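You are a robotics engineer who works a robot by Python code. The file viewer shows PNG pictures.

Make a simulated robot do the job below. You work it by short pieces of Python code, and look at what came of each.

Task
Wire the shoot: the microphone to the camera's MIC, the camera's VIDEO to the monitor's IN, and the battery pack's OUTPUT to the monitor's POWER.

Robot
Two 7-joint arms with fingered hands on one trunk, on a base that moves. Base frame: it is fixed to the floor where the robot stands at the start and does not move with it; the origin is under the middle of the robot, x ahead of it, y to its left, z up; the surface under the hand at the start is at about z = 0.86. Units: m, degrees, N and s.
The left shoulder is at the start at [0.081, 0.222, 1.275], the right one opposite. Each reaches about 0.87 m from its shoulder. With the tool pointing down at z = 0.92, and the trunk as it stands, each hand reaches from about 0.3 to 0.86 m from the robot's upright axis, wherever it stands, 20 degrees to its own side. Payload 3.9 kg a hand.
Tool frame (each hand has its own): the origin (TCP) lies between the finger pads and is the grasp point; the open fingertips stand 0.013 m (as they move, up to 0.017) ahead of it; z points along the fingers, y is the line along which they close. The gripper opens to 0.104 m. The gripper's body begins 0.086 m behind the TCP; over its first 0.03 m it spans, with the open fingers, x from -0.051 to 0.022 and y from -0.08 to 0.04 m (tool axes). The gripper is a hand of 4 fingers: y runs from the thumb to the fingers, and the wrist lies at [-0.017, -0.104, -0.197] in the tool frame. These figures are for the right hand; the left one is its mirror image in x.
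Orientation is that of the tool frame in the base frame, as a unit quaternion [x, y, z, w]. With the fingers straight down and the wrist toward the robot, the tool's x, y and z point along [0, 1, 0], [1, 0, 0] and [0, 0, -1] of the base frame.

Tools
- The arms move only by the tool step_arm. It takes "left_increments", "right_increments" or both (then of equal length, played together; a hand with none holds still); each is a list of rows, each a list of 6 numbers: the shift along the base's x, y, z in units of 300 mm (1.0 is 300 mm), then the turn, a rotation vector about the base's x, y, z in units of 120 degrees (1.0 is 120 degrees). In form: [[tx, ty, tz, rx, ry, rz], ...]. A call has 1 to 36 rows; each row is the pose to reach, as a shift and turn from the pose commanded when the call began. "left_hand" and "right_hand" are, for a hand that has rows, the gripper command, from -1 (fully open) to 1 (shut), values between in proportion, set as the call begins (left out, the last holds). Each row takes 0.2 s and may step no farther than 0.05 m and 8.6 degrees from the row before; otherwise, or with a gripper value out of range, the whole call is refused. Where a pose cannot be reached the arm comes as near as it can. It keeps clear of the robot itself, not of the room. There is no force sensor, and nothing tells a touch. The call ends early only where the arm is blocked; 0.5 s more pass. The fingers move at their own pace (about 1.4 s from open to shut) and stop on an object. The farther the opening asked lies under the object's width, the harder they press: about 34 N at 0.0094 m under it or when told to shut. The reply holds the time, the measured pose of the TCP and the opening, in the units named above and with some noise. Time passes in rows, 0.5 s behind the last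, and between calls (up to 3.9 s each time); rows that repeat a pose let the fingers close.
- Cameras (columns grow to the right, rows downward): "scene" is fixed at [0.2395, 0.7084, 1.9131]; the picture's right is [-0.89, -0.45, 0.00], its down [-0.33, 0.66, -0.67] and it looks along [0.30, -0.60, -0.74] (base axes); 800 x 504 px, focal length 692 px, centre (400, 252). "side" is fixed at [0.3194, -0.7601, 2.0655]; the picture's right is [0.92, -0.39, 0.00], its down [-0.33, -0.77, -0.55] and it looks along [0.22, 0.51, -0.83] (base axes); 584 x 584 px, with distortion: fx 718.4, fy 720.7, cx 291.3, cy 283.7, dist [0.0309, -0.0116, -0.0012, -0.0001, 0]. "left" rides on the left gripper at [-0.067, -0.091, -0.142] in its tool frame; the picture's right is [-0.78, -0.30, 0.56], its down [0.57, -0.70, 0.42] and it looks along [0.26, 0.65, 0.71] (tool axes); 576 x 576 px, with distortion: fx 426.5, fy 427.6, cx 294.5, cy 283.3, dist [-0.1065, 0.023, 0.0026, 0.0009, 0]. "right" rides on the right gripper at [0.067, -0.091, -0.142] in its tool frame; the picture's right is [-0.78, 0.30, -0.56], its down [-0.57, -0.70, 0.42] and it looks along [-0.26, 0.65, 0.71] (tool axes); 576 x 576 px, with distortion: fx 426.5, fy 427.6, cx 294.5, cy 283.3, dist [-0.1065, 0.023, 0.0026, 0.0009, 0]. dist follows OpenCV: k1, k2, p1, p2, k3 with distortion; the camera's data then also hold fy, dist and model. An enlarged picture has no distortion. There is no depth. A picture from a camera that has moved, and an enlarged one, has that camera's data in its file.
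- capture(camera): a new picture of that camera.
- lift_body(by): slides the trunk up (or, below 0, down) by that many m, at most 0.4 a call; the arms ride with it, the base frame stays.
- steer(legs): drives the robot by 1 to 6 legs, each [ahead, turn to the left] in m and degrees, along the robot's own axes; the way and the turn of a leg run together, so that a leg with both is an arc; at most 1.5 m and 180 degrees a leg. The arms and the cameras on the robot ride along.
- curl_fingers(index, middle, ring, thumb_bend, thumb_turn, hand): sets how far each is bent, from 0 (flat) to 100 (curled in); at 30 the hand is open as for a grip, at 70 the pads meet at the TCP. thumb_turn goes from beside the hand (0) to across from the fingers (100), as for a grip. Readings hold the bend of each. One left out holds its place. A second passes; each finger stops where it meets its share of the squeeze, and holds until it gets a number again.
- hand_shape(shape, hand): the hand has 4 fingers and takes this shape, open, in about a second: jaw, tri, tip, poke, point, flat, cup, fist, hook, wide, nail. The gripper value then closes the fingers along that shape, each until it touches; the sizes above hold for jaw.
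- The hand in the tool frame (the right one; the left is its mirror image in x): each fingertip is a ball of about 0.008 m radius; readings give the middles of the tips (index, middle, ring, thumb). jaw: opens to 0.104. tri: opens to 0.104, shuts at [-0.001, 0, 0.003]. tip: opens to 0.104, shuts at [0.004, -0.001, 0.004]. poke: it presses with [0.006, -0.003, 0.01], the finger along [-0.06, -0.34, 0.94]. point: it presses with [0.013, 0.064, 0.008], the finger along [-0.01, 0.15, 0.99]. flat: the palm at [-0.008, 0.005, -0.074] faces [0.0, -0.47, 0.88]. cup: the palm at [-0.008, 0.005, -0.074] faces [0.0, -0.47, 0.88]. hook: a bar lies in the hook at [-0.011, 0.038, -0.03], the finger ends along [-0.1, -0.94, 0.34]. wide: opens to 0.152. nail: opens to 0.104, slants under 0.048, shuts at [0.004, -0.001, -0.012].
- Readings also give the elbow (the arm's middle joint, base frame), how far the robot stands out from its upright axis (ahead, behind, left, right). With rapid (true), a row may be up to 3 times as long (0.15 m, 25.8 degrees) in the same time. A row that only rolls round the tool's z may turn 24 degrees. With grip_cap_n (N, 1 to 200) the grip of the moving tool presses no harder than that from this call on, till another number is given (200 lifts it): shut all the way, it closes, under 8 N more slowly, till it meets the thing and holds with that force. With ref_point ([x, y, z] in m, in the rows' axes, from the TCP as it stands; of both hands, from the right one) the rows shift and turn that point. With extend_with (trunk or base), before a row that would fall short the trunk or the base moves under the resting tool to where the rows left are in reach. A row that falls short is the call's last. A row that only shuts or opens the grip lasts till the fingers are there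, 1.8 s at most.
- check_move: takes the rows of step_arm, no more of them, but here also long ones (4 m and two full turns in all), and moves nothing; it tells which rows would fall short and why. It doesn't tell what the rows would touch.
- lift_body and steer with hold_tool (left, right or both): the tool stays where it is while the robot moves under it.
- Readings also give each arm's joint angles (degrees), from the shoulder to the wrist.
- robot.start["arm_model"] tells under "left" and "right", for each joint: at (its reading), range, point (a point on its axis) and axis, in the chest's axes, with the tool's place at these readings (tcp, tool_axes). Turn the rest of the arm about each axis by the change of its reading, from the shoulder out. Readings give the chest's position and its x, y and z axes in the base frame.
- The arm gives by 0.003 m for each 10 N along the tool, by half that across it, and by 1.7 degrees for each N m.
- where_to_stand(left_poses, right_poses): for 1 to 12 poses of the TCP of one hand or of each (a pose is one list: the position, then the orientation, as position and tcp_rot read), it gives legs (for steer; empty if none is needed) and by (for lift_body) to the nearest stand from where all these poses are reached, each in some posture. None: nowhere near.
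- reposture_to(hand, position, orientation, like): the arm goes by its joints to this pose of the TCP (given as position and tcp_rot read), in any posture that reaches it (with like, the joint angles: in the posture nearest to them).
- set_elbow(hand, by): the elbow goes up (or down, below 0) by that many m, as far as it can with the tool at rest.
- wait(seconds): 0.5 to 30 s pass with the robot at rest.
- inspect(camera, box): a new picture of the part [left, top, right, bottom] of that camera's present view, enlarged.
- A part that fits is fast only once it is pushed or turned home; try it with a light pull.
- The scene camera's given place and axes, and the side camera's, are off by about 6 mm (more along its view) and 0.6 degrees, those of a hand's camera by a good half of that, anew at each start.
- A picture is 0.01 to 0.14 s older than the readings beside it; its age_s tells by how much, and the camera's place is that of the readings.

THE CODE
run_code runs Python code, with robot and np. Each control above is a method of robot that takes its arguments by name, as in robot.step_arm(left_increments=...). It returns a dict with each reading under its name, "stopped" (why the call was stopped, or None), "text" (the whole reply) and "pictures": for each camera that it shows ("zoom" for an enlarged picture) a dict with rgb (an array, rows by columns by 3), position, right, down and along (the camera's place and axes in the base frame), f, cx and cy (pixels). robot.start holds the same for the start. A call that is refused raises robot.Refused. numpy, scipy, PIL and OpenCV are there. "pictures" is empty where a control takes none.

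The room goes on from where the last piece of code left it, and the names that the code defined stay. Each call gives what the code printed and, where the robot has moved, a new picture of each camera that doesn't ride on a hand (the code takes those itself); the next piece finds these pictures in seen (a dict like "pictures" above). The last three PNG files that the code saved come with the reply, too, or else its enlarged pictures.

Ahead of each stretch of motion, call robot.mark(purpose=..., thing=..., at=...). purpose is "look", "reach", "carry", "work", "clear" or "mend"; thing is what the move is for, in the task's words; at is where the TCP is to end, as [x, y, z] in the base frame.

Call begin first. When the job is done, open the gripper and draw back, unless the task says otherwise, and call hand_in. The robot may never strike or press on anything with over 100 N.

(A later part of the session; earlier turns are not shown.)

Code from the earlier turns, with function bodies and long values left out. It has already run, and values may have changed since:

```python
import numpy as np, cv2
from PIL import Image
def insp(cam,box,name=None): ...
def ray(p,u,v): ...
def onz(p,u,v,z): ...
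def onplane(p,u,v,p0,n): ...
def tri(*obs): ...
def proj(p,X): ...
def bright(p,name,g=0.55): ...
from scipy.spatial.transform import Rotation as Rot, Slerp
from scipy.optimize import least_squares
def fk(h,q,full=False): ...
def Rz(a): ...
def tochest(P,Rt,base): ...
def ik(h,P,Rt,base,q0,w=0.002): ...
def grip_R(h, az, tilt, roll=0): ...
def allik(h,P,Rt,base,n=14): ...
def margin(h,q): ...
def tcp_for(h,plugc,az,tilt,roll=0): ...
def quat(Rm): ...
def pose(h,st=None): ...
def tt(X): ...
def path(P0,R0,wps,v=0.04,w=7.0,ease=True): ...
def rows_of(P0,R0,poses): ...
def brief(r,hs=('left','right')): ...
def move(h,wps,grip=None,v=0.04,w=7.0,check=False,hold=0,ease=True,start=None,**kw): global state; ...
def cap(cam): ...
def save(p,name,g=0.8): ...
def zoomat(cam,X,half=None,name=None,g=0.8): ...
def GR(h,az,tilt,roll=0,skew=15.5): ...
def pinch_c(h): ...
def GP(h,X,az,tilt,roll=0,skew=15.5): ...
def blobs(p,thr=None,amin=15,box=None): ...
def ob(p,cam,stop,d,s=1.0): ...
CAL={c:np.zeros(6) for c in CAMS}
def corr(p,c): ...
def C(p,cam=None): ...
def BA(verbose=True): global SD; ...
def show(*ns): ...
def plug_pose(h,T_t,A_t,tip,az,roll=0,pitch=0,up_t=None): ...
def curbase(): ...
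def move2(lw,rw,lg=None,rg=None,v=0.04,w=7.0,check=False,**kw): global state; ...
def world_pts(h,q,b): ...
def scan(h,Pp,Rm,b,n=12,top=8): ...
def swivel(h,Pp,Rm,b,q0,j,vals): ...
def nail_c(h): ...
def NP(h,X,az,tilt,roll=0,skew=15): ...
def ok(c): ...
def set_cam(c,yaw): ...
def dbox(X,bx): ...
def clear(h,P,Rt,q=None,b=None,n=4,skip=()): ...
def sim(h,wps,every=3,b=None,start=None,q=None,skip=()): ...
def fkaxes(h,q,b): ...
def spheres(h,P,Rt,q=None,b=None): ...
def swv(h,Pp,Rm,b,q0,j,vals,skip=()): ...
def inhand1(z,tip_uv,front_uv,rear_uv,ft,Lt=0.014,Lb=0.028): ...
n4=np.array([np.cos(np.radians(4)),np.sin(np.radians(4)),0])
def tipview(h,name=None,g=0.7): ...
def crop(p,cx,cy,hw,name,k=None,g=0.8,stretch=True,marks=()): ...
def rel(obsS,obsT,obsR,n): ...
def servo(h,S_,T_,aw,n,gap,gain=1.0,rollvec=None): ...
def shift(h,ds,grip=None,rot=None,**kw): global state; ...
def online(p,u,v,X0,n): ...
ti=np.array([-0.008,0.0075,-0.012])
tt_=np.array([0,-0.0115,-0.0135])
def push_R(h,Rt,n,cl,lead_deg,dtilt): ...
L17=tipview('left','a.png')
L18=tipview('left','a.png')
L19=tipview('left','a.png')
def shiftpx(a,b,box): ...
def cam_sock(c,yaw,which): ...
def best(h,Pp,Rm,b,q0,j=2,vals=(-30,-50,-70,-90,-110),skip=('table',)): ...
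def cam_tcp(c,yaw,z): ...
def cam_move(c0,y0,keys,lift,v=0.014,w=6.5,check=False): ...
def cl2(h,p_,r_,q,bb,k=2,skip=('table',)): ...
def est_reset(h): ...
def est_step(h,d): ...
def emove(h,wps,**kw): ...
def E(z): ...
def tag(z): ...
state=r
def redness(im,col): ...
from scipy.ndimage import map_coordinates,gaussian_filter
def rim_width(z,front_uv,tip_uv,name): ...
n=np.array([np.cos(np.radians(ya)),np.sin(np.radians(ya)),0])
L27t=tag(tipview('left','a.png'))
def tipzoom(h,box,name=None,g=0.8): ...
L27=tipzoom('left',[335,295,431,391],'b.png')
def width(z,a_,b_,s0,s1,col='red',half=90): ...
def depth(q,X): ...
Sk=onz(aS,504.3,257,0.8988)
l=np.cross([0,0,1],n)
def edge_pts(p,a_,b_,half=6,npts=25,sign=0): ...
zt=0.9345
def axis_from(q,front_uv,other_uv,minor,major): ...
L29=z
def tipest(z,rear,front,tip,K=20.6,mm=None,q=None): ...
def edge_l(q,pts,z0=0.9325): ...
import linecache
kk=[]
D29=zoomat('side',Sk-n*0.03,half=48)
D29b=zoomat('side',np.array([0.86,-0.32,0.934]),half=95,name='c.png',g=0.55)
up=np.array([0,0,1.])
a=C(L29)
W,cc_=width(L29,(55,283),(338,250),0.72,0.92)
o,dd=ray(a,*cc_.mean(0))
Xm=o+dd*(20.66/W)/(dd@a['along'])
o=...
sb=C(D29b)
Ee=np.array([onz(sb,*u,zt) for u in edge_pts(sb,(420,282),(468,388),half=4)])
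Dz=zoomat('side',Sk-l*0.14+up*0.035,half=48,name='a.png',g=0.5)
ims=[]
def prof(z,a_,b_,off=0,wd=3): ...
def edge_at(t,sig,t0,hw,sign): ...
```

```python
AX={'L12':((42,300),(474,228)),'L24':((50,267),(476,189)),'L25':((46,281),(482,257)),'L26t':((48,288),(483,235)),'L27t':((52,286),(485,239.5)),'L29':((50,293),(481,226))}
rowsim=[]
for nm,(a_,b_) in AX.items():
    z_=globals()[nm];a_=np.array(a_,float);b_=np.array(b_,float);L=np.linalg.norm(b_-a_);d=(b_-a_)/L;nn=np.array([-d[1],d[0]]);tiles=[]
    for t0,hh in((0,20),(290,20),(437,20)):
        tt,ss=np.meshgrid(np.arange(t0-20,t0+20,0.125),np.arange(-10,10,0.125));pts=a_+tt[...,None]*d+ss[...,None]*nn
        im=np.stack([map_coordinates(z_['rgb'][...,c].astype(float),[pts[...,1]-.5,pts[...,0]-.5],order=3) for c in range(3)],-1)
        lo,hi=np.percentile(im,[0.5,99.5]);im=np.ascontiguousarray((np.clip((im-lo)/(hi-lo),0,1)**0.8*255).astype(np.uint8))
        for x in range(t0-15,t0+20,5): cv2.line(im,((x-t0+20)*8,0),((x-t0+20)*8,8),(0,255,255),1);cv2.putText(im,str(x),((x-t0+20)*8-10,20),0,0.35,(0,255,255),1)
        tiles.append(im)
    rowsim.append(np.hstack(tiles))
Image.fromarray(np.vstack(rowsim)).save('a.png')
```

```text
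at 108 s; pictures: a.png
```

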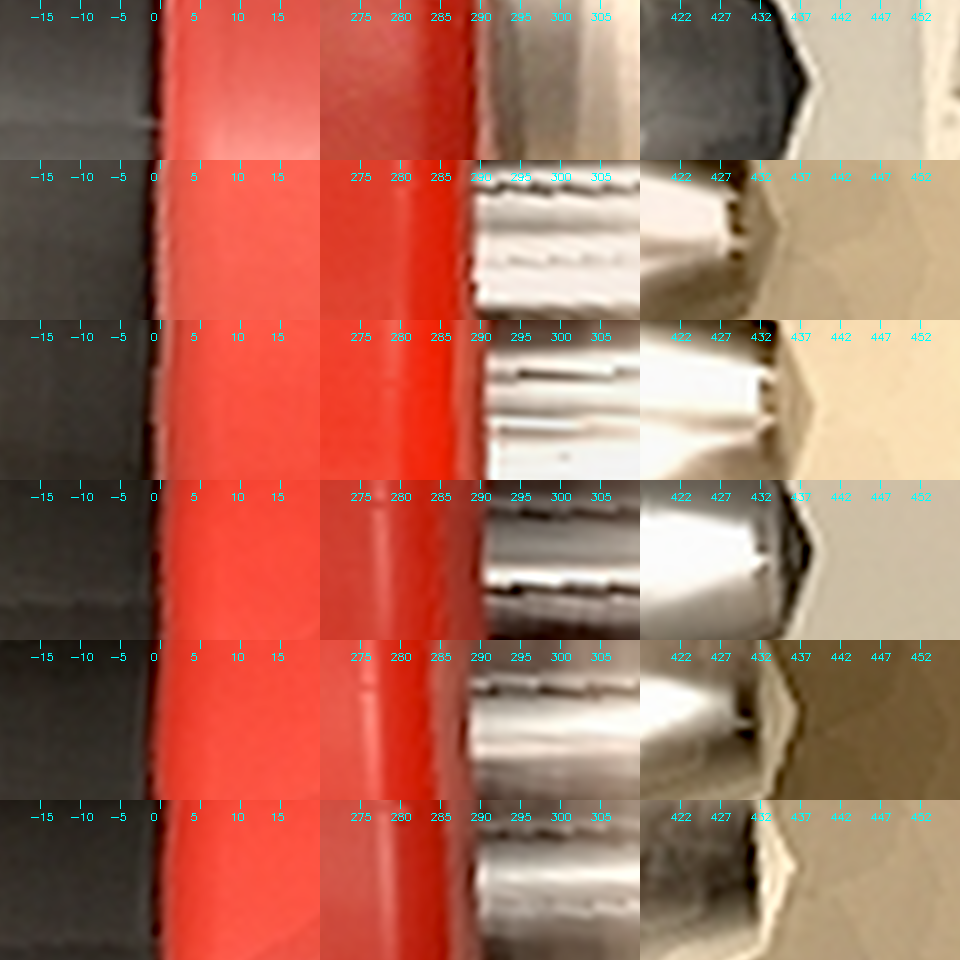

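```python
MM={'L12':(0.3,289.5,291.3,438.3),'L24':(-0.4,288.2,289.0,434.5),'L25':(-0.3,287.0,290.6,438.7),'L26t':(0.2,285.2,290.3,438.5),'L27t':(-0.4,283.9,288.6,436.7),'L29':(0.3,286.0,289.3,436.5)}
Wd={'L12':125.85,'L24':124.27,'L25':126.82,'L26t':126.72,'L27t':126.1,'L29':125.45}
known={'L12':kk[3]/125.85,'L24':kk[0]/124.27,'L25':kk[1]/126.82,'L26t':kk[2]/126.72}
def plane2d(z_,a_,b_,ts):
    a_=np.array(a_,float);b_=np.array(b_,float);d=(b_-a_)/np.linalg.norm(b_-a_)
    rs=[np.array([(p[0]-z_['cx'])/z_['f'],(p[1]-z_['cy'])/z_['f'],1]) for p in[a_+d*t for t in ts]];rs=[r_/np.linalg.norm(r_) for r_ in rs]
    e0=rs[2];e1=rs[3]-e0*(rs[3]@e0);e1/=np.linalg.norm(e1);return e0,e1,[np.arctan2(r_@e1,r_@e0) for r_ in rs]
PL={k_:plane2d(globals()[k_],*AX[k_],MM[k_]) for k_ in MM};names=list(MM)
def model(x,Lb,Lt,R_=0.00615,Rp=0.00165):
    F=np.array([x[0],x[1]]);ax=np.array([-np.sin(x[2]),np.cos(x[2])]);nr=np.array([-np.cos(x[2]),-np.sin(x[2])])
    pts=[F-ax*Lb+nr*R_*0.95,F+nr*R_*0.95,F+nr*Rp,F+ax*Lt];return np.array([np.arctan2(p[1],p[0]) for p in pts]),F,ax
def res(x):
    out=[]
    for i,k_ in enumerate(names):
        an,F,ax=model(x[2+3*i:5+3*i],x[0],x[1]);out+=list((an-PL[k_][2])*1680/0.3)
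        M=F-ax*0.005;dep=(M[0]*PL[k_][0]+M[1]*PL[k_][1])[2]
        if k_ in known: out.append((dep-known[k_])/(0.0006 if k_=='L12' else 0.0012))
    return out
s=least_squares(res,np.r_[0.027,0.0135,np.tile([0.167,0,0.07],6)],x_scale=np.r_[1e-3,1e-3,np.tile([1e-3,1e-3,.01],6)]);print(s.x[:2],np.round(s.fun,1))
TIP={}
for i,k_ in enumerate(names):
    x=s.x[2+3*i:5+3*i];an,F,ax=model(x,*s.x[:2]);e0,e1,_=PL[k_];M=F-ax*0.005;dep=(M[0]*e0+M[1]*e1)[2];T2=F+ax*s.x[1];TIP[k_]=(T2[0]*e0+T2[1]*e1,ax[0]*e0+ax[1]*e1)
    print(k_,'depth',round(dep,5),'known',known.get(k_),'theta',np.degrees(x[2]).round(1),'K',round(dep*Wd[k_],2))
def toworld(q,v): return np.c_[q['right'],q['down'],q['along']]@v
for k_,corr_ in(('L27t',0*l),('L29',l*0.0008+up*0.0009-n*0.0007)):
    q=C(globals()[k_]);tp=q['position']+corr_+toworld(q,TIP[k_][0]);ap=toworld(q,TIP[k_][1]);d=Sk-tp
    print(k_,'to go n,l,z',np.round([d@n*1e3,d@l*1e3,d[2]*1e3],2),'az',np.degrees(np.arctan2(ap[1],ap[0])),'pitch',np.degrees(np.arcsin(ap[2])))
```

```text
[0.0275 0.014 ] [ 0.  -0.2  0.5 -0.3 -0.6 -0.2 -0.1  0.4 -0.1  1.2  0.1  0.2 -0.5  0.2
 -0.   0.2  0.2 -0.7  0.3  0.1  0.   0.  -0.1  0.  -0.1 -0.1  0.4 -0.2]
L12 depth 0.16339 known 0.16375654298841594 theta 2.6 K 20.56
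L24 depth 0.16431 known 0.1629254410101969 theta 1.2 K 20.42
L25 depth 0.1632 known 0.1632383467609042 theta 4.3 K 20.7
L26t depth 0.16336 known 0.1632713392143329 theta 6.1 K 20.7
L27t depth 0.16385 known None theta 6.0 K 20.66
L29 depth 0.16417 known None theta 4.4 K 20.6
L27t to go n,l,z [15.46  0.89 -0.02] az -100.57258861378199 pitch -2.1690543461279836
L29 to go n,l,z [ 4.89 -3.19 -0.29] az -97.55902763684477 pitch -1.8731750577525832
at 108 s; pictures: none, as the robot has not moved
```

```python
P,Rt=pose('left');q=C(L29);tp=q['position']+l*0.0008+up*0.0009-n*0.0007+toworld(q,TIP['L29'][0])
Tt=np.array([-0.0315,-0.0125,0.003]);arm=Rt@Tt
rv=up*np.radians(-2.5)-l*np.radians(1.2);dR=Rot.from_rotvec(rv).as_matrix();print(dR@toworld(q,TIP['L29'][1]),n)
d=-l*0.0029-up*0.0005+n*0.0018+(arm-dR@arm)
robot.mark(purpose='mend',thing='red plug to camera MIC',at=[float(x) for x in P+d])
r=shift('left',[d*0.6,d],rot=[np.degrees(rv)*0.6,np.degrees(rv)])
L30=tipview('left','a.png');L30v=insp('left',[330,200,576,446]);L30v['cam']='left';bright(L30v,'b.png',0.6);print(L30['position'])
```

```text
[-0.1747 -0.9846 -0.0118] [-0.1822 -0.9833  0.    ]
t 108.5 stopped None base [0.1819, -0.0204, -31.9] chest z 1.3442
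  left [0.9263, -0.2261, 0.8901] [0.665, 0.722, -0.103, 0.161] open 0.0056 q [36.3, 25.5, -45.2, 56.8, 3.8, -43.0, 95.2] elbow [0.5753, 0.1023, 1.14]
  tips [-0.0075, 0.0086, -0.0117] [-0.0012, -0.0138, -0.0132]
[ 0.827  -0.2459  1.04  ]
at 108 s; pictures: scene, side, a.png, b.png
```

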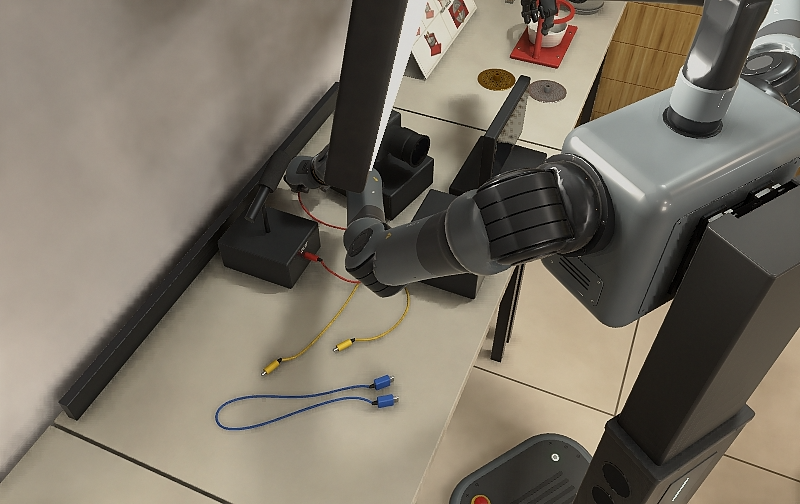

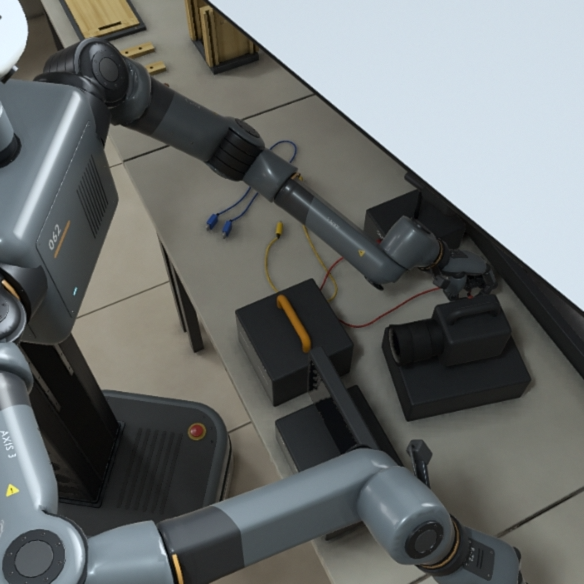

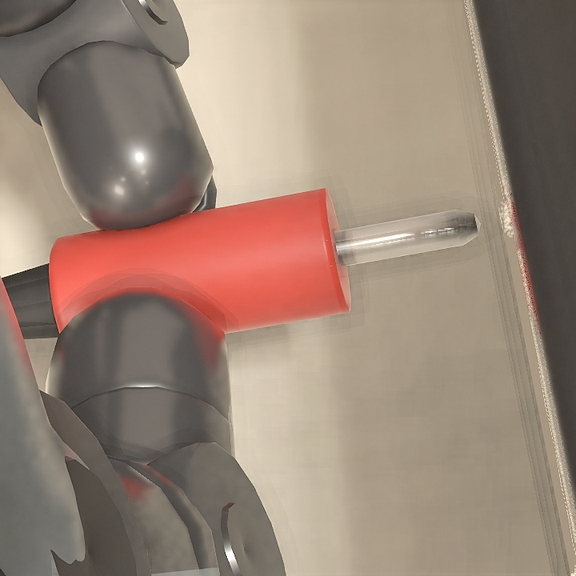

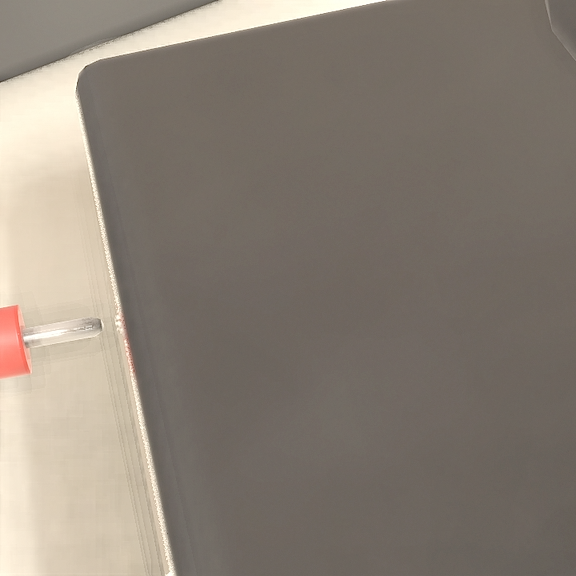

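```python
pts=edge_pts(L30v,(130,54),(350,9),half=7);a_,b_=edge_l(C(L30v),pts);print(np.round(a_[::4],2))
el=np.median(a_)*1e-3;dlt=0.0278-el
q=C(L30)
for sh in(0.2,0.5,0.8):
    corr_=l*dlt*sh+up*dlt*(1-sh)/1.06;tp=q['position']+corr_+toworld(q,TIP['L29'][0]);ap=toworld(q,TIP['L29'][1]);d=Sk-tp
    print('to go n,l,z',np.round([d@n*1e3,d@l*1e3,d[2]*1e3],2),'az',np.degrees(np.arctan2(ap[1],ap[0])),'pitch',np.degrees(np.arcsin(ap[2])))
P,Rt=pose('left');print('TCP-based', Sk-(P+Rt@(L29['pose'][1].T@(C(L29)['position']+toworld(C(L29),TIP['L29'][0])-L29['pose'][0]))))
L30z=insp('left',[335,295,431,391]);L30z['cam']='left';crop(L30z,270,290,75,'a.png',marks=[proj(C(L30z),Sk-corr_)])
```

```text
[27.53 27.49 27.44 27.47 27.38 27.42 27.33]
to go n,l,z [0.19 0.56 0.85] az -100.24385403956892 pitch -0.9230914849469559
to go n,l,z [0.19 0.44 0.96] az -100.24385403956892 pitch -0.9230914849469559
to go n,l,z [0.19 0.33 1.06] az -100.24385403956892 pitch -0.9230914849469559
TCP-based [ 0.0005 -0.0015  0.002 ]
a.png origin 195 215 scale 5
at 108 s; pictures: a.png
```

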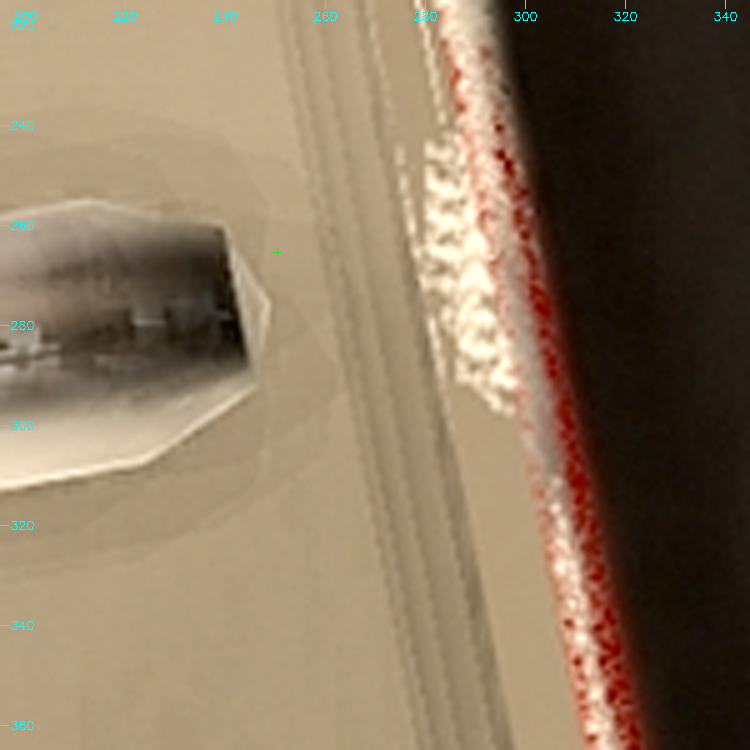

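```python
acc=np.mean([insp('left',[335,295,431,391])['rgb'].astype(float) for _ in range(3)],0)
crop({'rgb':acc},280,240,90,'a.png',k=5)
crop(L27,504,220,120,'b.png')
```

```text
a.png origin 190 150 scale 5
b.png origin 336 100 scale 3
at 108 s; pictures: a.png, b.png
```

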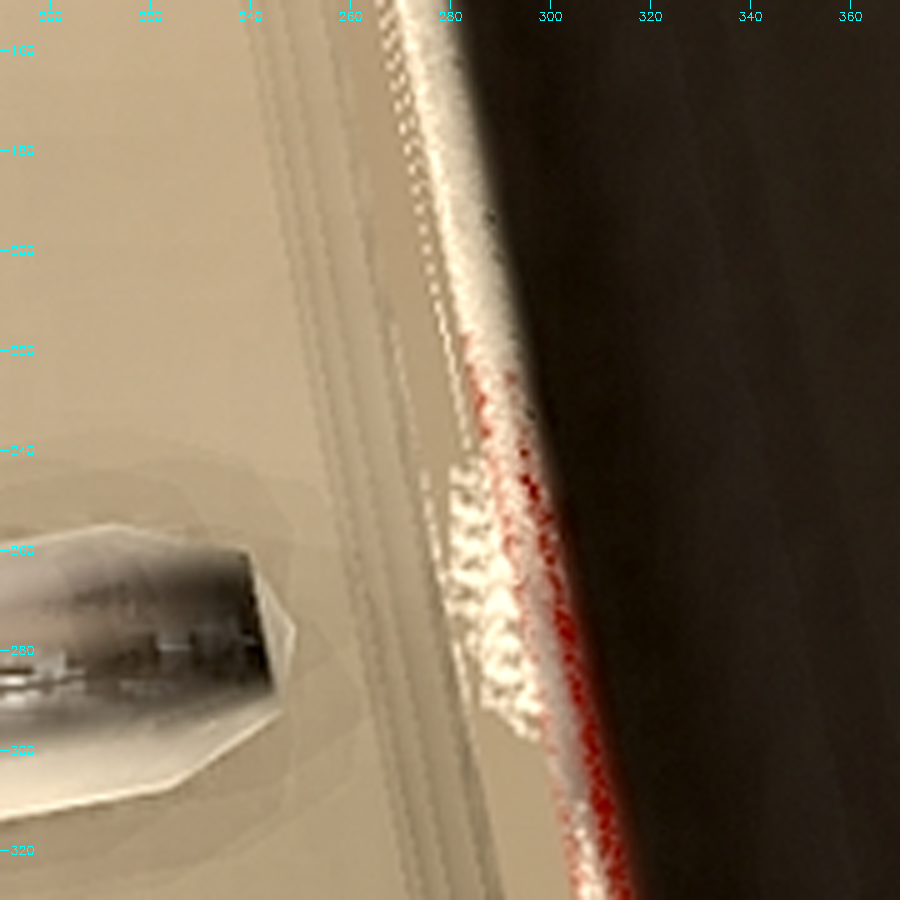

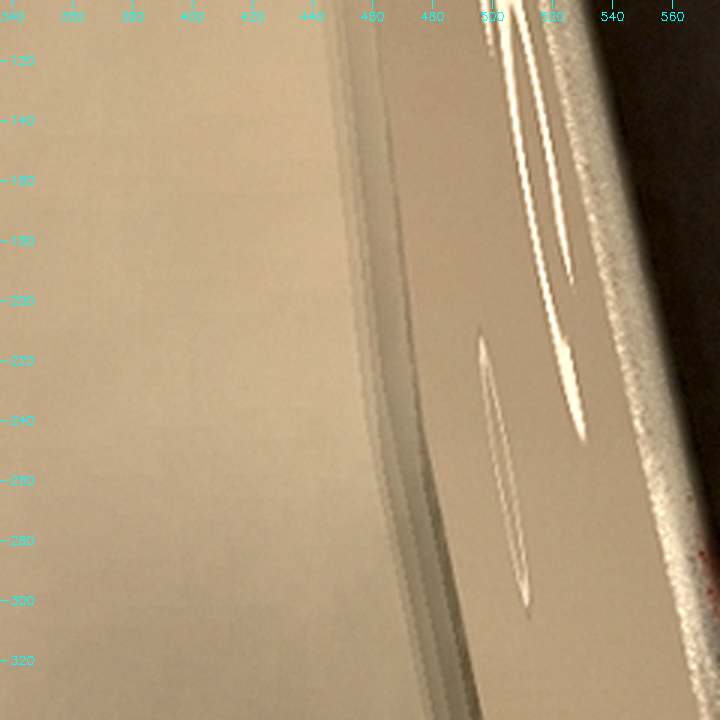

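```python
off=l*0.0005+up*0.0008
robot.mark(purpose='work',thing='red plug into camera MIC',at=[float(x) for x in P+off+n*0.008])
r=shift('left',[off+n*0.0005,off+n*0.0025,off+n*0.005,off+n*0.0075])
L31=tipview('left','a.png');print(L31['position'])
```

```text
t 109.7 stopped None base [0.1819, -0.0204, -31.9] chest z 1.3442
  left [0.9255, -0.2326, 0.8908] [0.665, 0.722, -0.103, 0.161] open 0.0057 q [37.0, 24.7, -45.3, 55.9, 3.7, -43.2, 95.3] elbow [0.5757, 0.0935, 1.1439]
  tips [-0.0075, 0.0086, -0.0117] [-0.0012, -0.0138, -0.0132]
[ 0.826  -0.2512  1.0411]
at 110 s; pictures: scene, side, a.png
```

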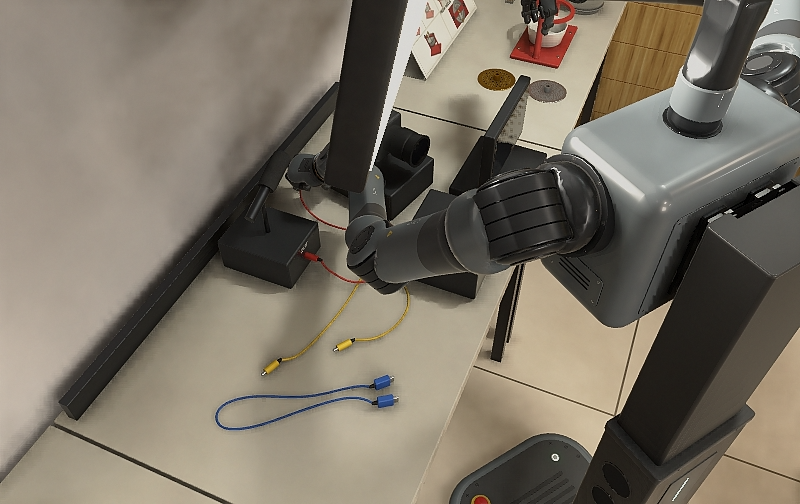

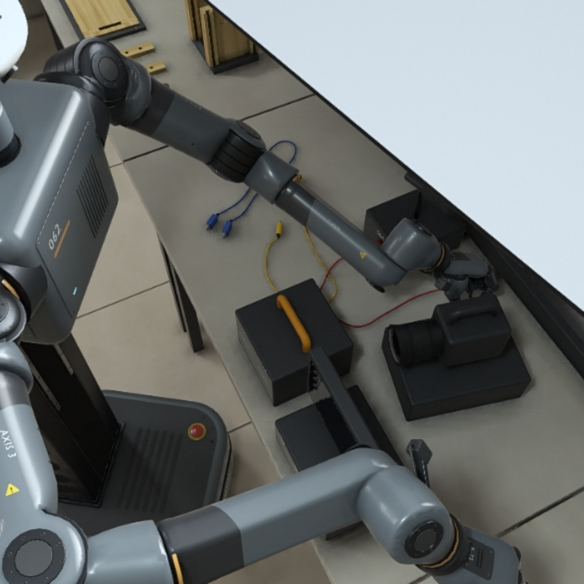

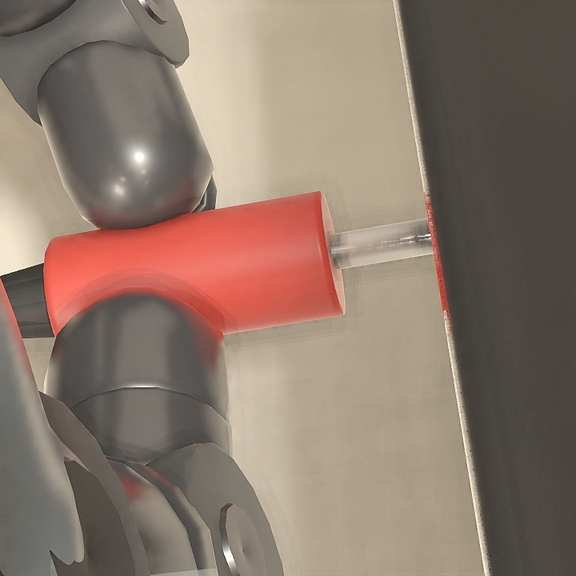

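```python
P,Rt=pose('left');q0=np.array(state['left_joint angles'])
print(clear('left',P+n*0.006,Rt,q0,curbase(),5,('table',)))
r=shift('left',[n*d for d in(0.0,0.002,0.005,0.008,0.011)],grip=1,grip_cap_n=20)
L32=tipview('left','a.png');D32=zoomat('side',Sk-n*0.03-l*0.03,half=48,name='b.png',g=0.6)
```

```text
[(0.009, 'hcam', 'camb'), (0.013, 'thumb', 'cam'), (0.027, 'idxpip', 'cam'), (0.033, 'flange', 'boom2'), (0.038, 'hcam', 'lens')]
t 111.0 stopped None base [0.1819, -0.0203, -31.9] chest z 1.3428
  left [0.9245, -0.2384, 0.8907] [0.663, 0.724, -0.103, 0.161] open 0.0045 q [38.2, 23.2, -45.5, 53.8, 3.2, -43.1, 95.8] elbow [0.5736, 0.0828, 1.1463]
  tips [-0.0075, 0.0086, -0.0117] [0.0026, -0.012, -0.0142]
at 111 s; pictures: scene, side, a.png, b.png
```

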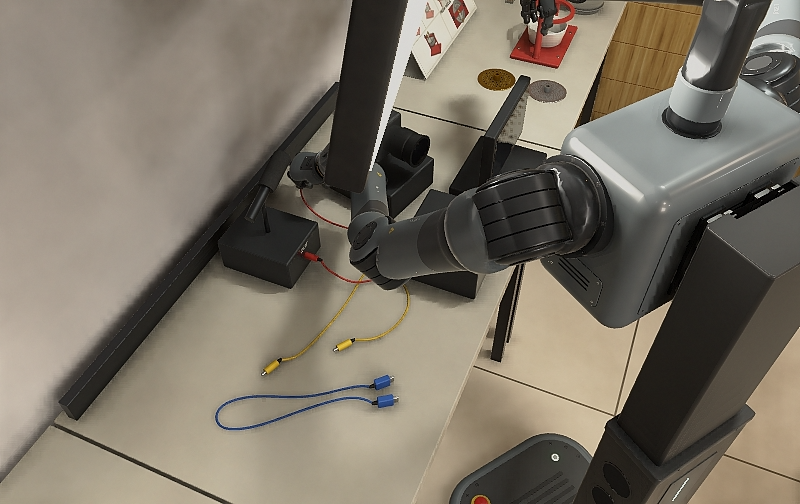

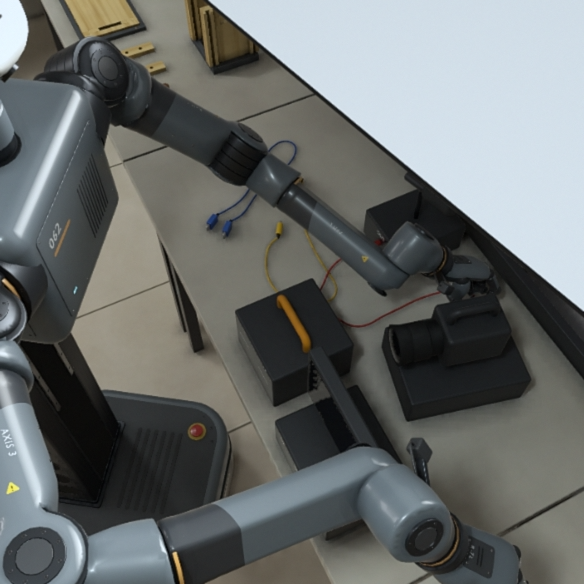

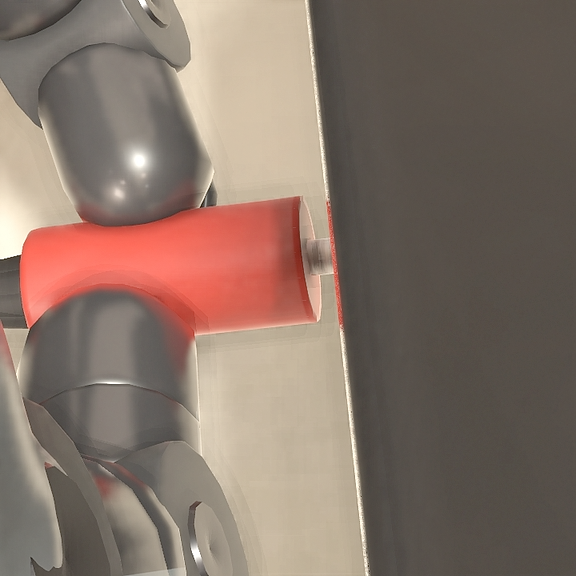

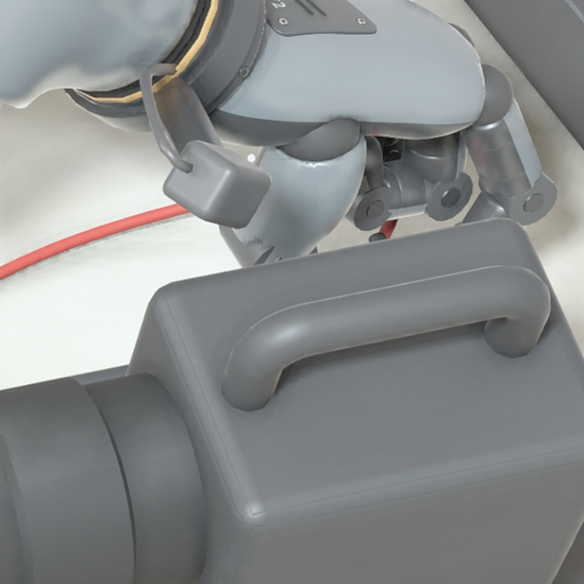

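```python
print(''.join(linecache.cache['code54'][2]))
def gapof(z_,front,e1,e2):
    q=C(z_);X=np.array([onz(q,u,v,0.931) for u,v in edge_pts(z_,e1,e2,half=10,sign=0)]);ne=np.median((X-Sk)@n);nf=online(q,*front,Sk,n)[0];return (ne-nf-0.00085)*1e3,ne,nf
print(gapof(L32,(311,259),(318,40),(328,180)),gapof(L31,(333,253),(403,40),(424,170)),gapof(L30,(338,250),(478,40),(503,170)),gapof(L29,(338,250),(513,40),(529,170)))
```

```text
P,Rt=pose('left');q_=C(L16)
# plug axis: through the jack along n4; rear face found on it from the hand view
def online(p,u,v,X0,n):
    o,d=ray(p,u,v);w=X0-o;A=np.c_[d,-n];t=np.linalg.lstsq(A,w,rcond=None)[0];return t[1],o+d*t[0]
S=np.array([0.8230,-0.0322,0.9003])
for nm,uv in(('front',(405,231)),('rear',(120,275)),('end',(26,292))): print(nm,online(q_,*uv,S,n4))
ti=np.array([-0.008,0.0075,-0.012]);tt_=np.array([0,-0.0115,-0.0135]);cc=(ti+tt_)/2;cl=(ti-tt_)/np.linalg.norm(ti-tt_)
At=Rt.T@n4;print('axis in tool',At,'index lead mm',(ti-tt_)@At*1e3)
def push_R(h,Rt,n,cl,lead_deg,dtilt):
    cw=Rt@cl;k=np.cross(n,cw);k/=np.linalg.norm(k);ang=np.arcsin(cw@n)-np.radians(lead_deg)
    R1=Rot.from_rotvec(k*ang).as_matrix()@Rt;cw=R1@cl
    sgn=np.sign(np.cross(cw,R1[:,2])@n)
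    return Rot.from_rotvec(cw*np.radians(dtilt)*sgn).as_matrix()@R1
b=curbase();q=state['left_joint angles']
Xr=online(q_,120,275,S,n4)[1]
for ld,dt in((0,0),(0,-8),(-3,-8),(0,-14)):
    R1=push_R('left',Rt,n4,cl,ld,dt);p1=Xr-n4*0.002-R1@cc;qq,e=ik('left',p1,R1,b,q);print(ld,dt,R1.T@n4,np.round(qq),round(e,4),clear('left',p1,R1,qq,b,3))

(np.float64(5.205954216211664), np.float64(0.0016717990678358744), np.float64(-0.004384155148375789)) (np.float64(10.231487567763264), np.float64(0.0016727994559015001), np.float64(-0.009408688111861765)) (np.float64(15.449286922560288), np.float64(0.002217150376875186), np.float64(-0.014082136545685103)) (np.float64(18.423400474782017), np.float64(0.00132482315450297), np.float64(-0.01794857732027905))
at 111 s; pictures: none, as the robot has not moved
```

```python
Tl=L29['pose'][1].T@(C(L29)['position']+toworld(C(L29),TIP['L29'][0])-L29['pose'][0]);print(Tl)
# mean in-hand tip from several pictures (each has its own reading noise)
Rc=L31['pose'][1];CAMT=np.array([-0.067,-0.091,-0.142])
def tool_of(z_):
    """tool pose that belongs to this picture's own readings"""
    Rcam=np.c_[z_['right'],z_['down'],z_['along']];return Rcam
print(CAL['left'])
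cl=(ti-tt_)/np.linalg.norm(ti-tt_);cc=(ti+tt_)/2
Xr=Sk-n*(0.0052+0.0275);b=curbase()
for dt in(0,4,8):
    R1=push_R('left',Rc,n,cl,-1,dt);p1=Xr-n*0.002-R1@cc+up*0.0005+n*0.0052;qq,e=ik('left',p1,R1,b,q0);print(dt,R1.T@n,np.round(qq),round(e,4),clear('left',p1,R1,qq,b,4),clear('left',p1-n*0.014,R1,qq,b,2))
```

```text
[-0.0314 -0.0111  0.0046]
[-0.0007  0.005   0.0031  0.0113  0.0015  0.0043]
0 [-0.8524 -0.4041  0.3317] [ 37.  22. -44.  53.  -1. -47. 104.] 0.0 [(0.007, 'hcam', 'camb'), (0.015, 'thumb', 'cam'), (0.035, 'ringpip', 'table'), (0.038, 'flange', 'boom2')] [(0.021, 'hcam', 'camb'), (0.026, 'flange', 'boom2')]
4 [-0.827  -0.3985  0.3965] [ 36.  23. -43.  54.  -1. -43. 104.] 0.0 [(0.018, 'hcam', 'camb'), (0.018, 'thumb', 'cam'), (0.031, 'ringpip', 'table'), (0.032, 'flange', 'boom2')] [(0.022, 'flange', 'boom2'), (0.031, 'ringpip', 'table')]
8 [-0.7976 -0.3911  0.4593] [ 34.  23. -41.  55.   0. -40. 105.] 0.0 [(0.02, 'thumb', 'cam'), (0.027, 'ringpip', 'table'), (0.028, 'flange', 'boom2'), (0.029, 'hcam', 'camb')] [(0.018, 'flange', 'boom2'), (0.027, 'ringpip', 'table')]
at 111 s; pictures: none, as the robot has not moved
```

```python
def mount(h):
    ps=[v for v in globals().values() if isinstance(v,dict) and 'rgb' in v and v.get('cam')==h and v.get('pose') is not None]
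    A=np.array([v['pose'][1].T@(np.array(v['position'])-v['pose'][0]) for v in ps]);Ms=Rot.from_matrix([v['pose'][1].T@np.c_[v['right'],v['down'],v['along']] for v in ps]).mean().as_matrix()
    return np.median(A,0),Ms,A.std(0),len(ps)
MT=mount('left');print(MT)
def intool(z_,h=None):
    """the picture's calibrated camera in the tool frame"""
    h=h or z_['cam'];q=dict(z_);q['position']=MT[0]*([1,1,1] if h=='left' else [-1,1,1]);M=MT[1] if h=='left' else MTR[1]
    q['right'],q['down'],q['along']=M.T;return corr(q,CAL[h])
qt=intool(L29);Tl=qt['position']+toworld(qt,TIP['L29'][0]);print(Tl)
Pc=Sk+n*0.0168-Rc@Tl;print('commanded',Pc,'measured',pose('left')[0],(Pc-pose('left')[0])@np.c_[n,l,up])
R1=push_R('left',Rc,n,cl,-1,4);p1=Xr-n*0.009-R1@cc+up*0.0005
c=move('left',[(p1,R1)],check=True,start=(Pc,Rc));assert ok(c)
robot.mark(purpose='work',thing='press the red plug home in camera MIC',at=[float(x) for x in p1+n*0.014])
r=move('left',[(Pc-n*0.006,Rc),(p1,R1)],v=0.005,w=4,start=(Pc,Rc),grip=0.62,grip_cap_n=10);print(p1,r['left_fingertips'])
L33=tipview('left','a.png')
```

```text
(array([-0.0668, -0.0906, -0.1416]), array([[-0.7759,  0.5728,  0.2644],
       [-0.2964, -0.701 ,  0.6486],
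       [ 0.5568,  0.4249,  0.7137]]), array([0.0016, 0.0008, 0.0012]), 65)
[-0.0326 -0.011   0.0038]
commanded [ 0.9237 -0.2433  0.891 ] measured [ 0.9245 -0.2384  0.8907] [0.005  0.0001 0.0003]
2 rows: every row is in reach
left fingertips at the last pose, as now bent (base frame): [[0.936, -0.22, 0.901], [0.916, -0.187, 0.932], [0.909, -0.168, 0.93], [0.914, -0.215, 0.898]]
t 113.0 stopped None base [0.1819, -0.0204, -31.9] chest z 1.3421
  left [0.9282, -0.219, 0.8853] [0.61, 0.758, -0.132, 0.189] open 0.02 q [34.7, 24.4, -43.1, 56.3, 0.2, -43.3, 104.3] elbow [0.5674, 0.1026, 1.1359]
[ 0.9287 -0.2199  0.8862] [[-0.0082, 0.0175, -0.0118], [0.0114, -0.0045, -0.0468], [0.0309, -0.0071, -0.0542], [0.0, -0.0193, -0.0124]]
at 113 s; pictures: scene, side, a.png
```

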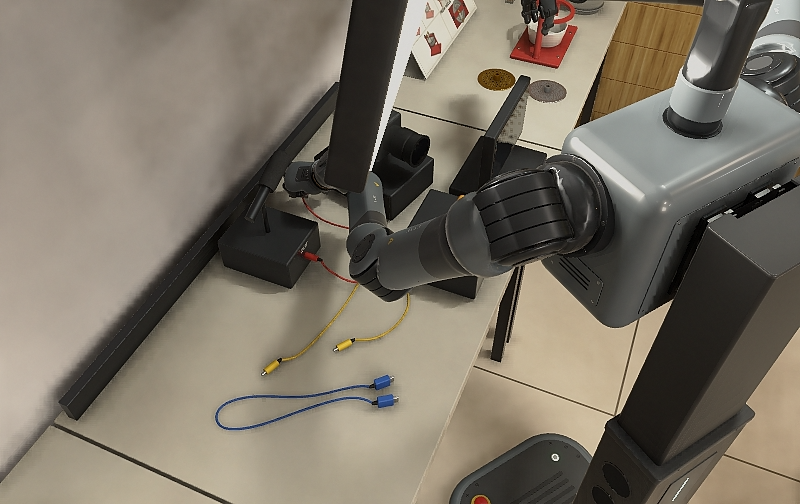

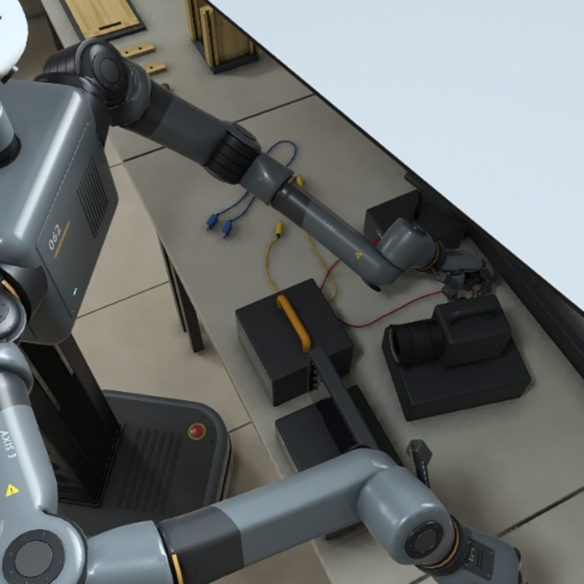

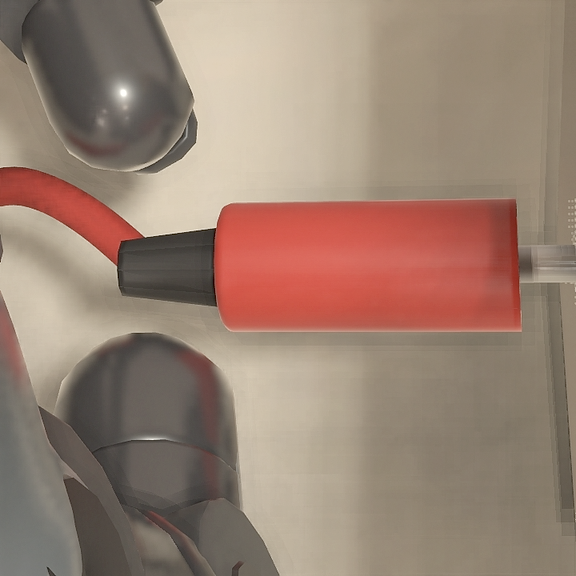

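```python
r=shift('left',[n*d for d in(0,0.001,0.003,0.006,0.009,0.012,0.015)],grip=0.92,grip_cap_n=15)
L34=tipview('left','a.png')
```

```text
t 115.7 stopped None base [0.1819, -0.0203, -31.8] chest z 1.3425
  left [0.927, -0.2266, 0.8856] [0.605, 0.762, -0.131, 0.188] open 0.0043 q [35.8, 22.8, -43.3, 54.2, -0.4, -43.6, 104.9] elbow [0.5682, 0.093, 1.1354]
  tips [-0.0083, 0.0074, -0.0122] [0.002, -0.0111, -0.0137]
at 116 s; pictures: scene, side, a.png
```

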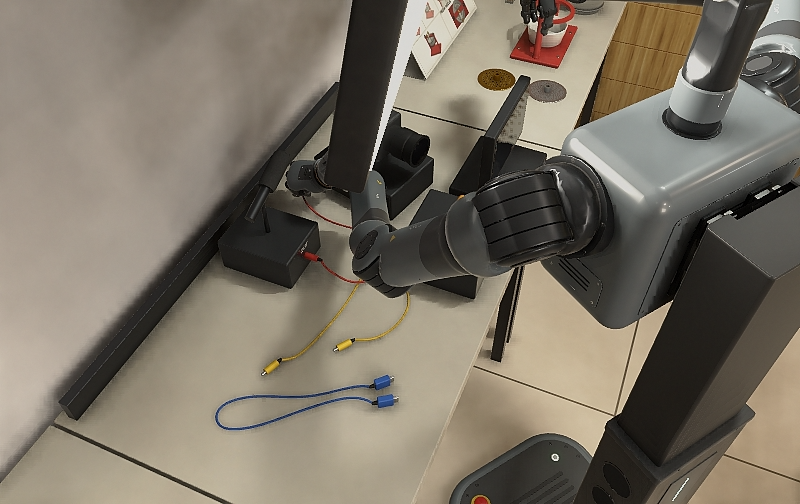

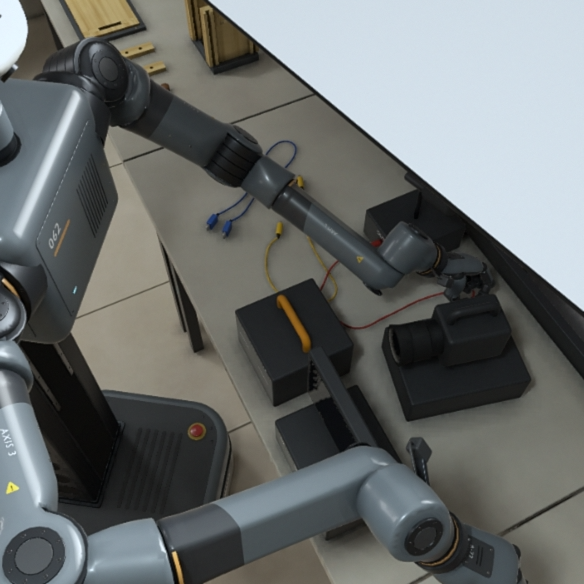

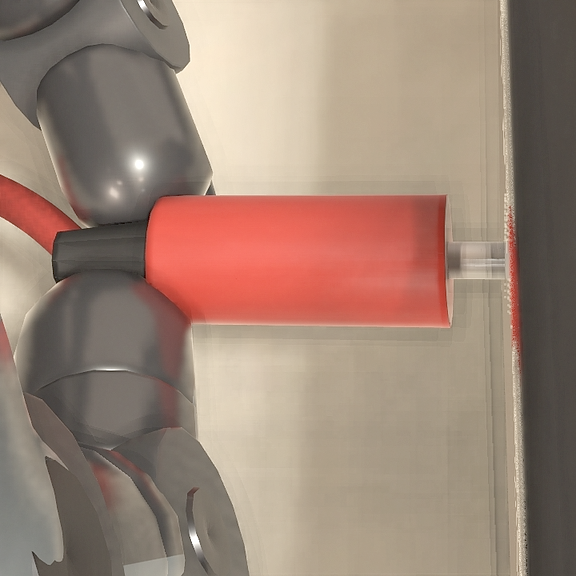

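```python
r=shift('left',[n*0.002,n*0.004+l*0.001,n*0.005+up*0.001,n*0.005-l*0.001,n*0.006-up*0.001,n*0.006],grip=1,grip_cap_n=34)
L35=tipview('left','a.png')
Image.fromarray(np.hstack([L17['rgb'],L18['rgb'],L19['rgb']])).save('b.png')
```

```text
t 117.0 stopped None base [0.182, -0.0204, -31.9] chest z 1.3417
  left [0.9294, -0.2293, 0.8825] [0.602, 0.765, -0.13, 0.188] open 0.0026 q [36.4, 22.0, -43.2, 52.9, -0.8, -43.7, 105.5] elbow [0.5649, 0.0899, 1.1365]
  tips [-0.0082, 0.0068, -0.013] [0.0019, -0.0078, -0.016]
at 117 s; pictures: scene, side, a.png, b.png
```

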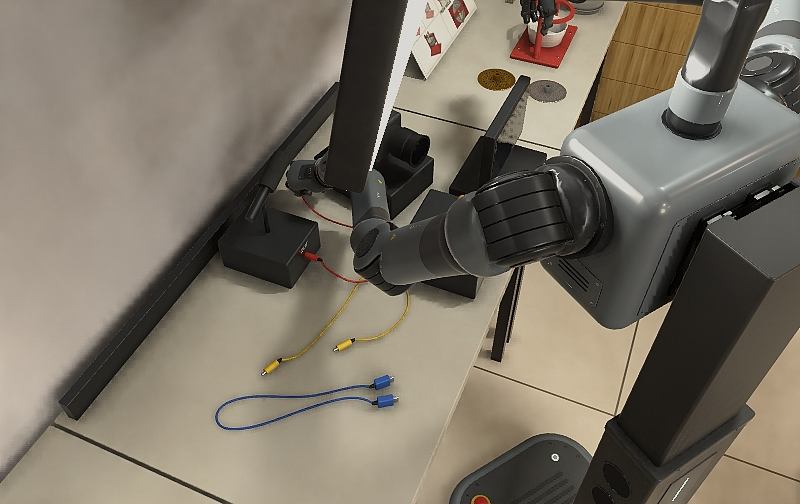

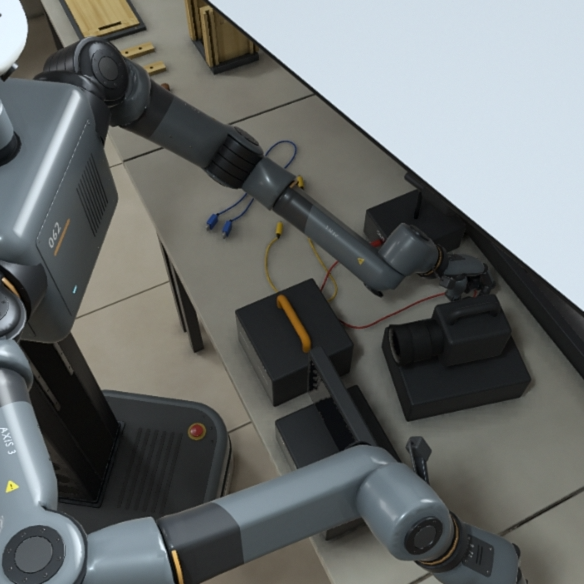

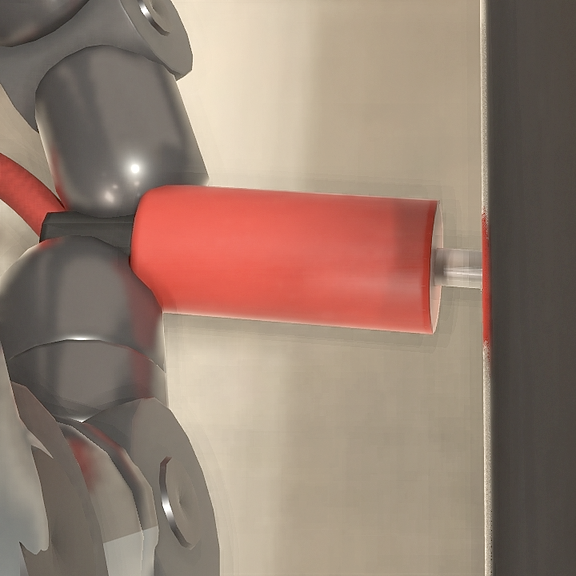

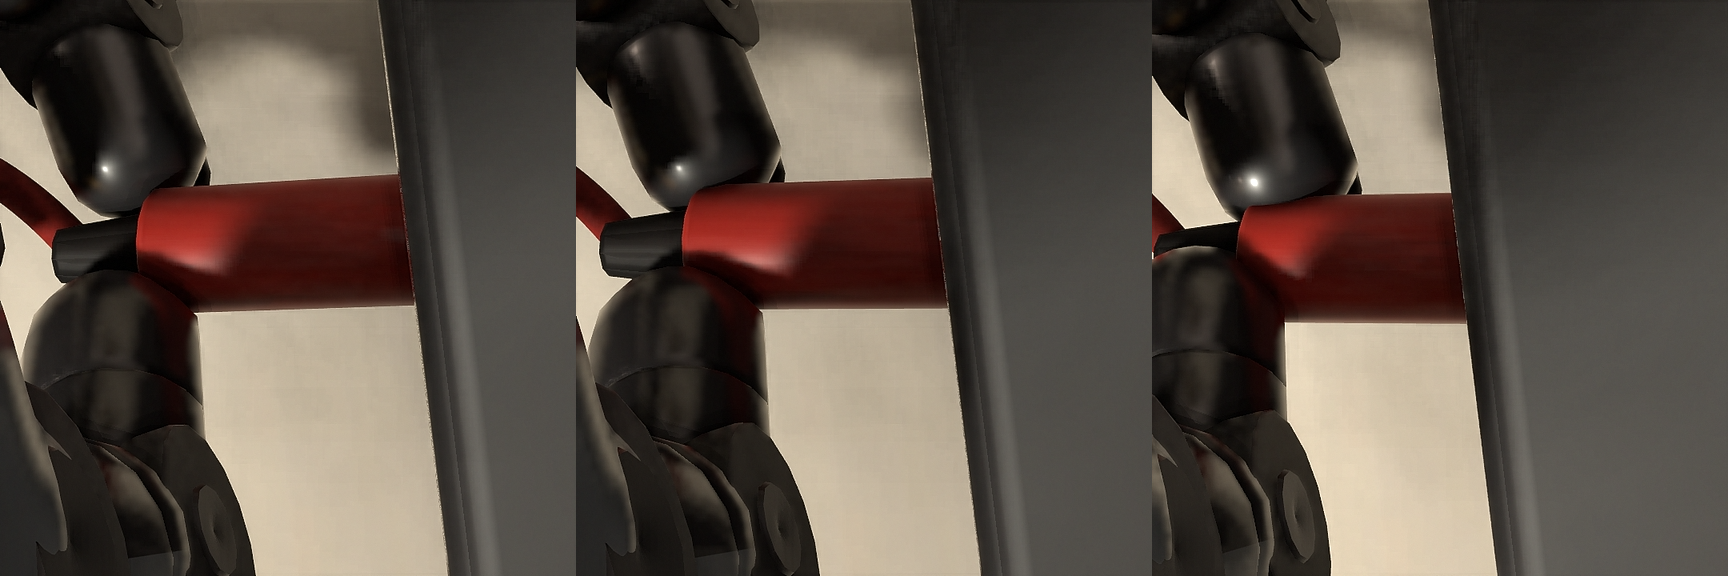

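```python
def axis_tool(z_,rear,front,s0=0.3,s1=0.9,K=20.62):
    q=intool(z_);W,cc_=width(z_,rear,front,s0,s1);o,d=ray(q,*cc_.mean(0));X=o+d*(K/W)/(d@q['along']);return X,W,q
for nm,rear,front,nn_ in[('L17',(140,250),(405,240),n4),('L18',(108,248),(365,243),n4),('L19',(88,260),(305,258),n4),('L33',(218,267),(519,265),n),('L34',(147,259),(450,261),n),('L35',(135,249),(435,267),n)]:
    z_=globals()[nm];X,W,q=axis_tool(z_,rear,front,0.45,0.9);Rw=z_['pose'][1];ft=np.array(z_['ft']);F=np.c_[nn_,np.cross(up,nn_),up]
    print(nm,round(W,1),'index',np.round(F.T@Rw@(ft[0]-X)*1e3,1),'thumb',np.round(F.T@Rw@(ft[3]-X)*1e3,1))
```

```text
L17 128.7 index [-19.4  10.5  -5.3] thumb [-19.   -7.1   9. ]
L18 128.2 index [-15.9  10.1  -5.7] thumb [-17.   -6.9   9.8]
L19 128.0 index [-10.9   9.5  -4.7] thumb [-17.3  -4.4   7.6]
L33 130.1 index [-32.   19.5   3.2] thumb [-24.5 -17.2  -1. ]
L34 129.5 index [-21.7   9.9   2.5] thumb [-23.3 -11.   -1.3]
L35 130.3 index [-20.8   9.6   2.2] thumb [-24.2  -8.   -0. ]
at 117 s; pictures: none, as the robot has not moved
```

```python
robot.mark(purpose='work',thing='press the red plug home in camera MIC',at=[0.925,-0.233,0.885])
r=shift('left',[-n*0.004-l*0.0015,-n*0.005-l*0.003,-n*0.005-l*0.0038+up*0.0007,-n*0.004-l*0.003+up*0.0012,-n*0.003-l*0.003+up*0.0004])
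L36=tipview('left','a.png')
D36=zoomat('side',np.array([0.86,-0.32,0.934]),half=95);print(shiftpx(D29b,D36,(60,400,250,560)),shiftpx(D29b,D36,(380,330,520,480)))
```

```text
t 118.5 stopped None base [0.182, -0.0204, -31.9] chest z 1.3417
  left [0.9243, -0.2315, 0.8847] [0.602, 0.765, -0.131, 0.189] open 0.0019 q [35.6, 22.5, -42.9, 54.9, -0.9, -44.7, 105.3] elbow [0.5663, 0.0892, 1.1357]
  tips [-0.0082, 0.0068, -0.013] [0.0019, -0.0078, -0.016]
((-0.00038322187631933957, -0.04095317039927693), 0.8794617973268032) ((0.014473328863601864, 0.027339909592612344), 0.9359722303461145)
at 118 s; pictures: scene, side, a.png
```

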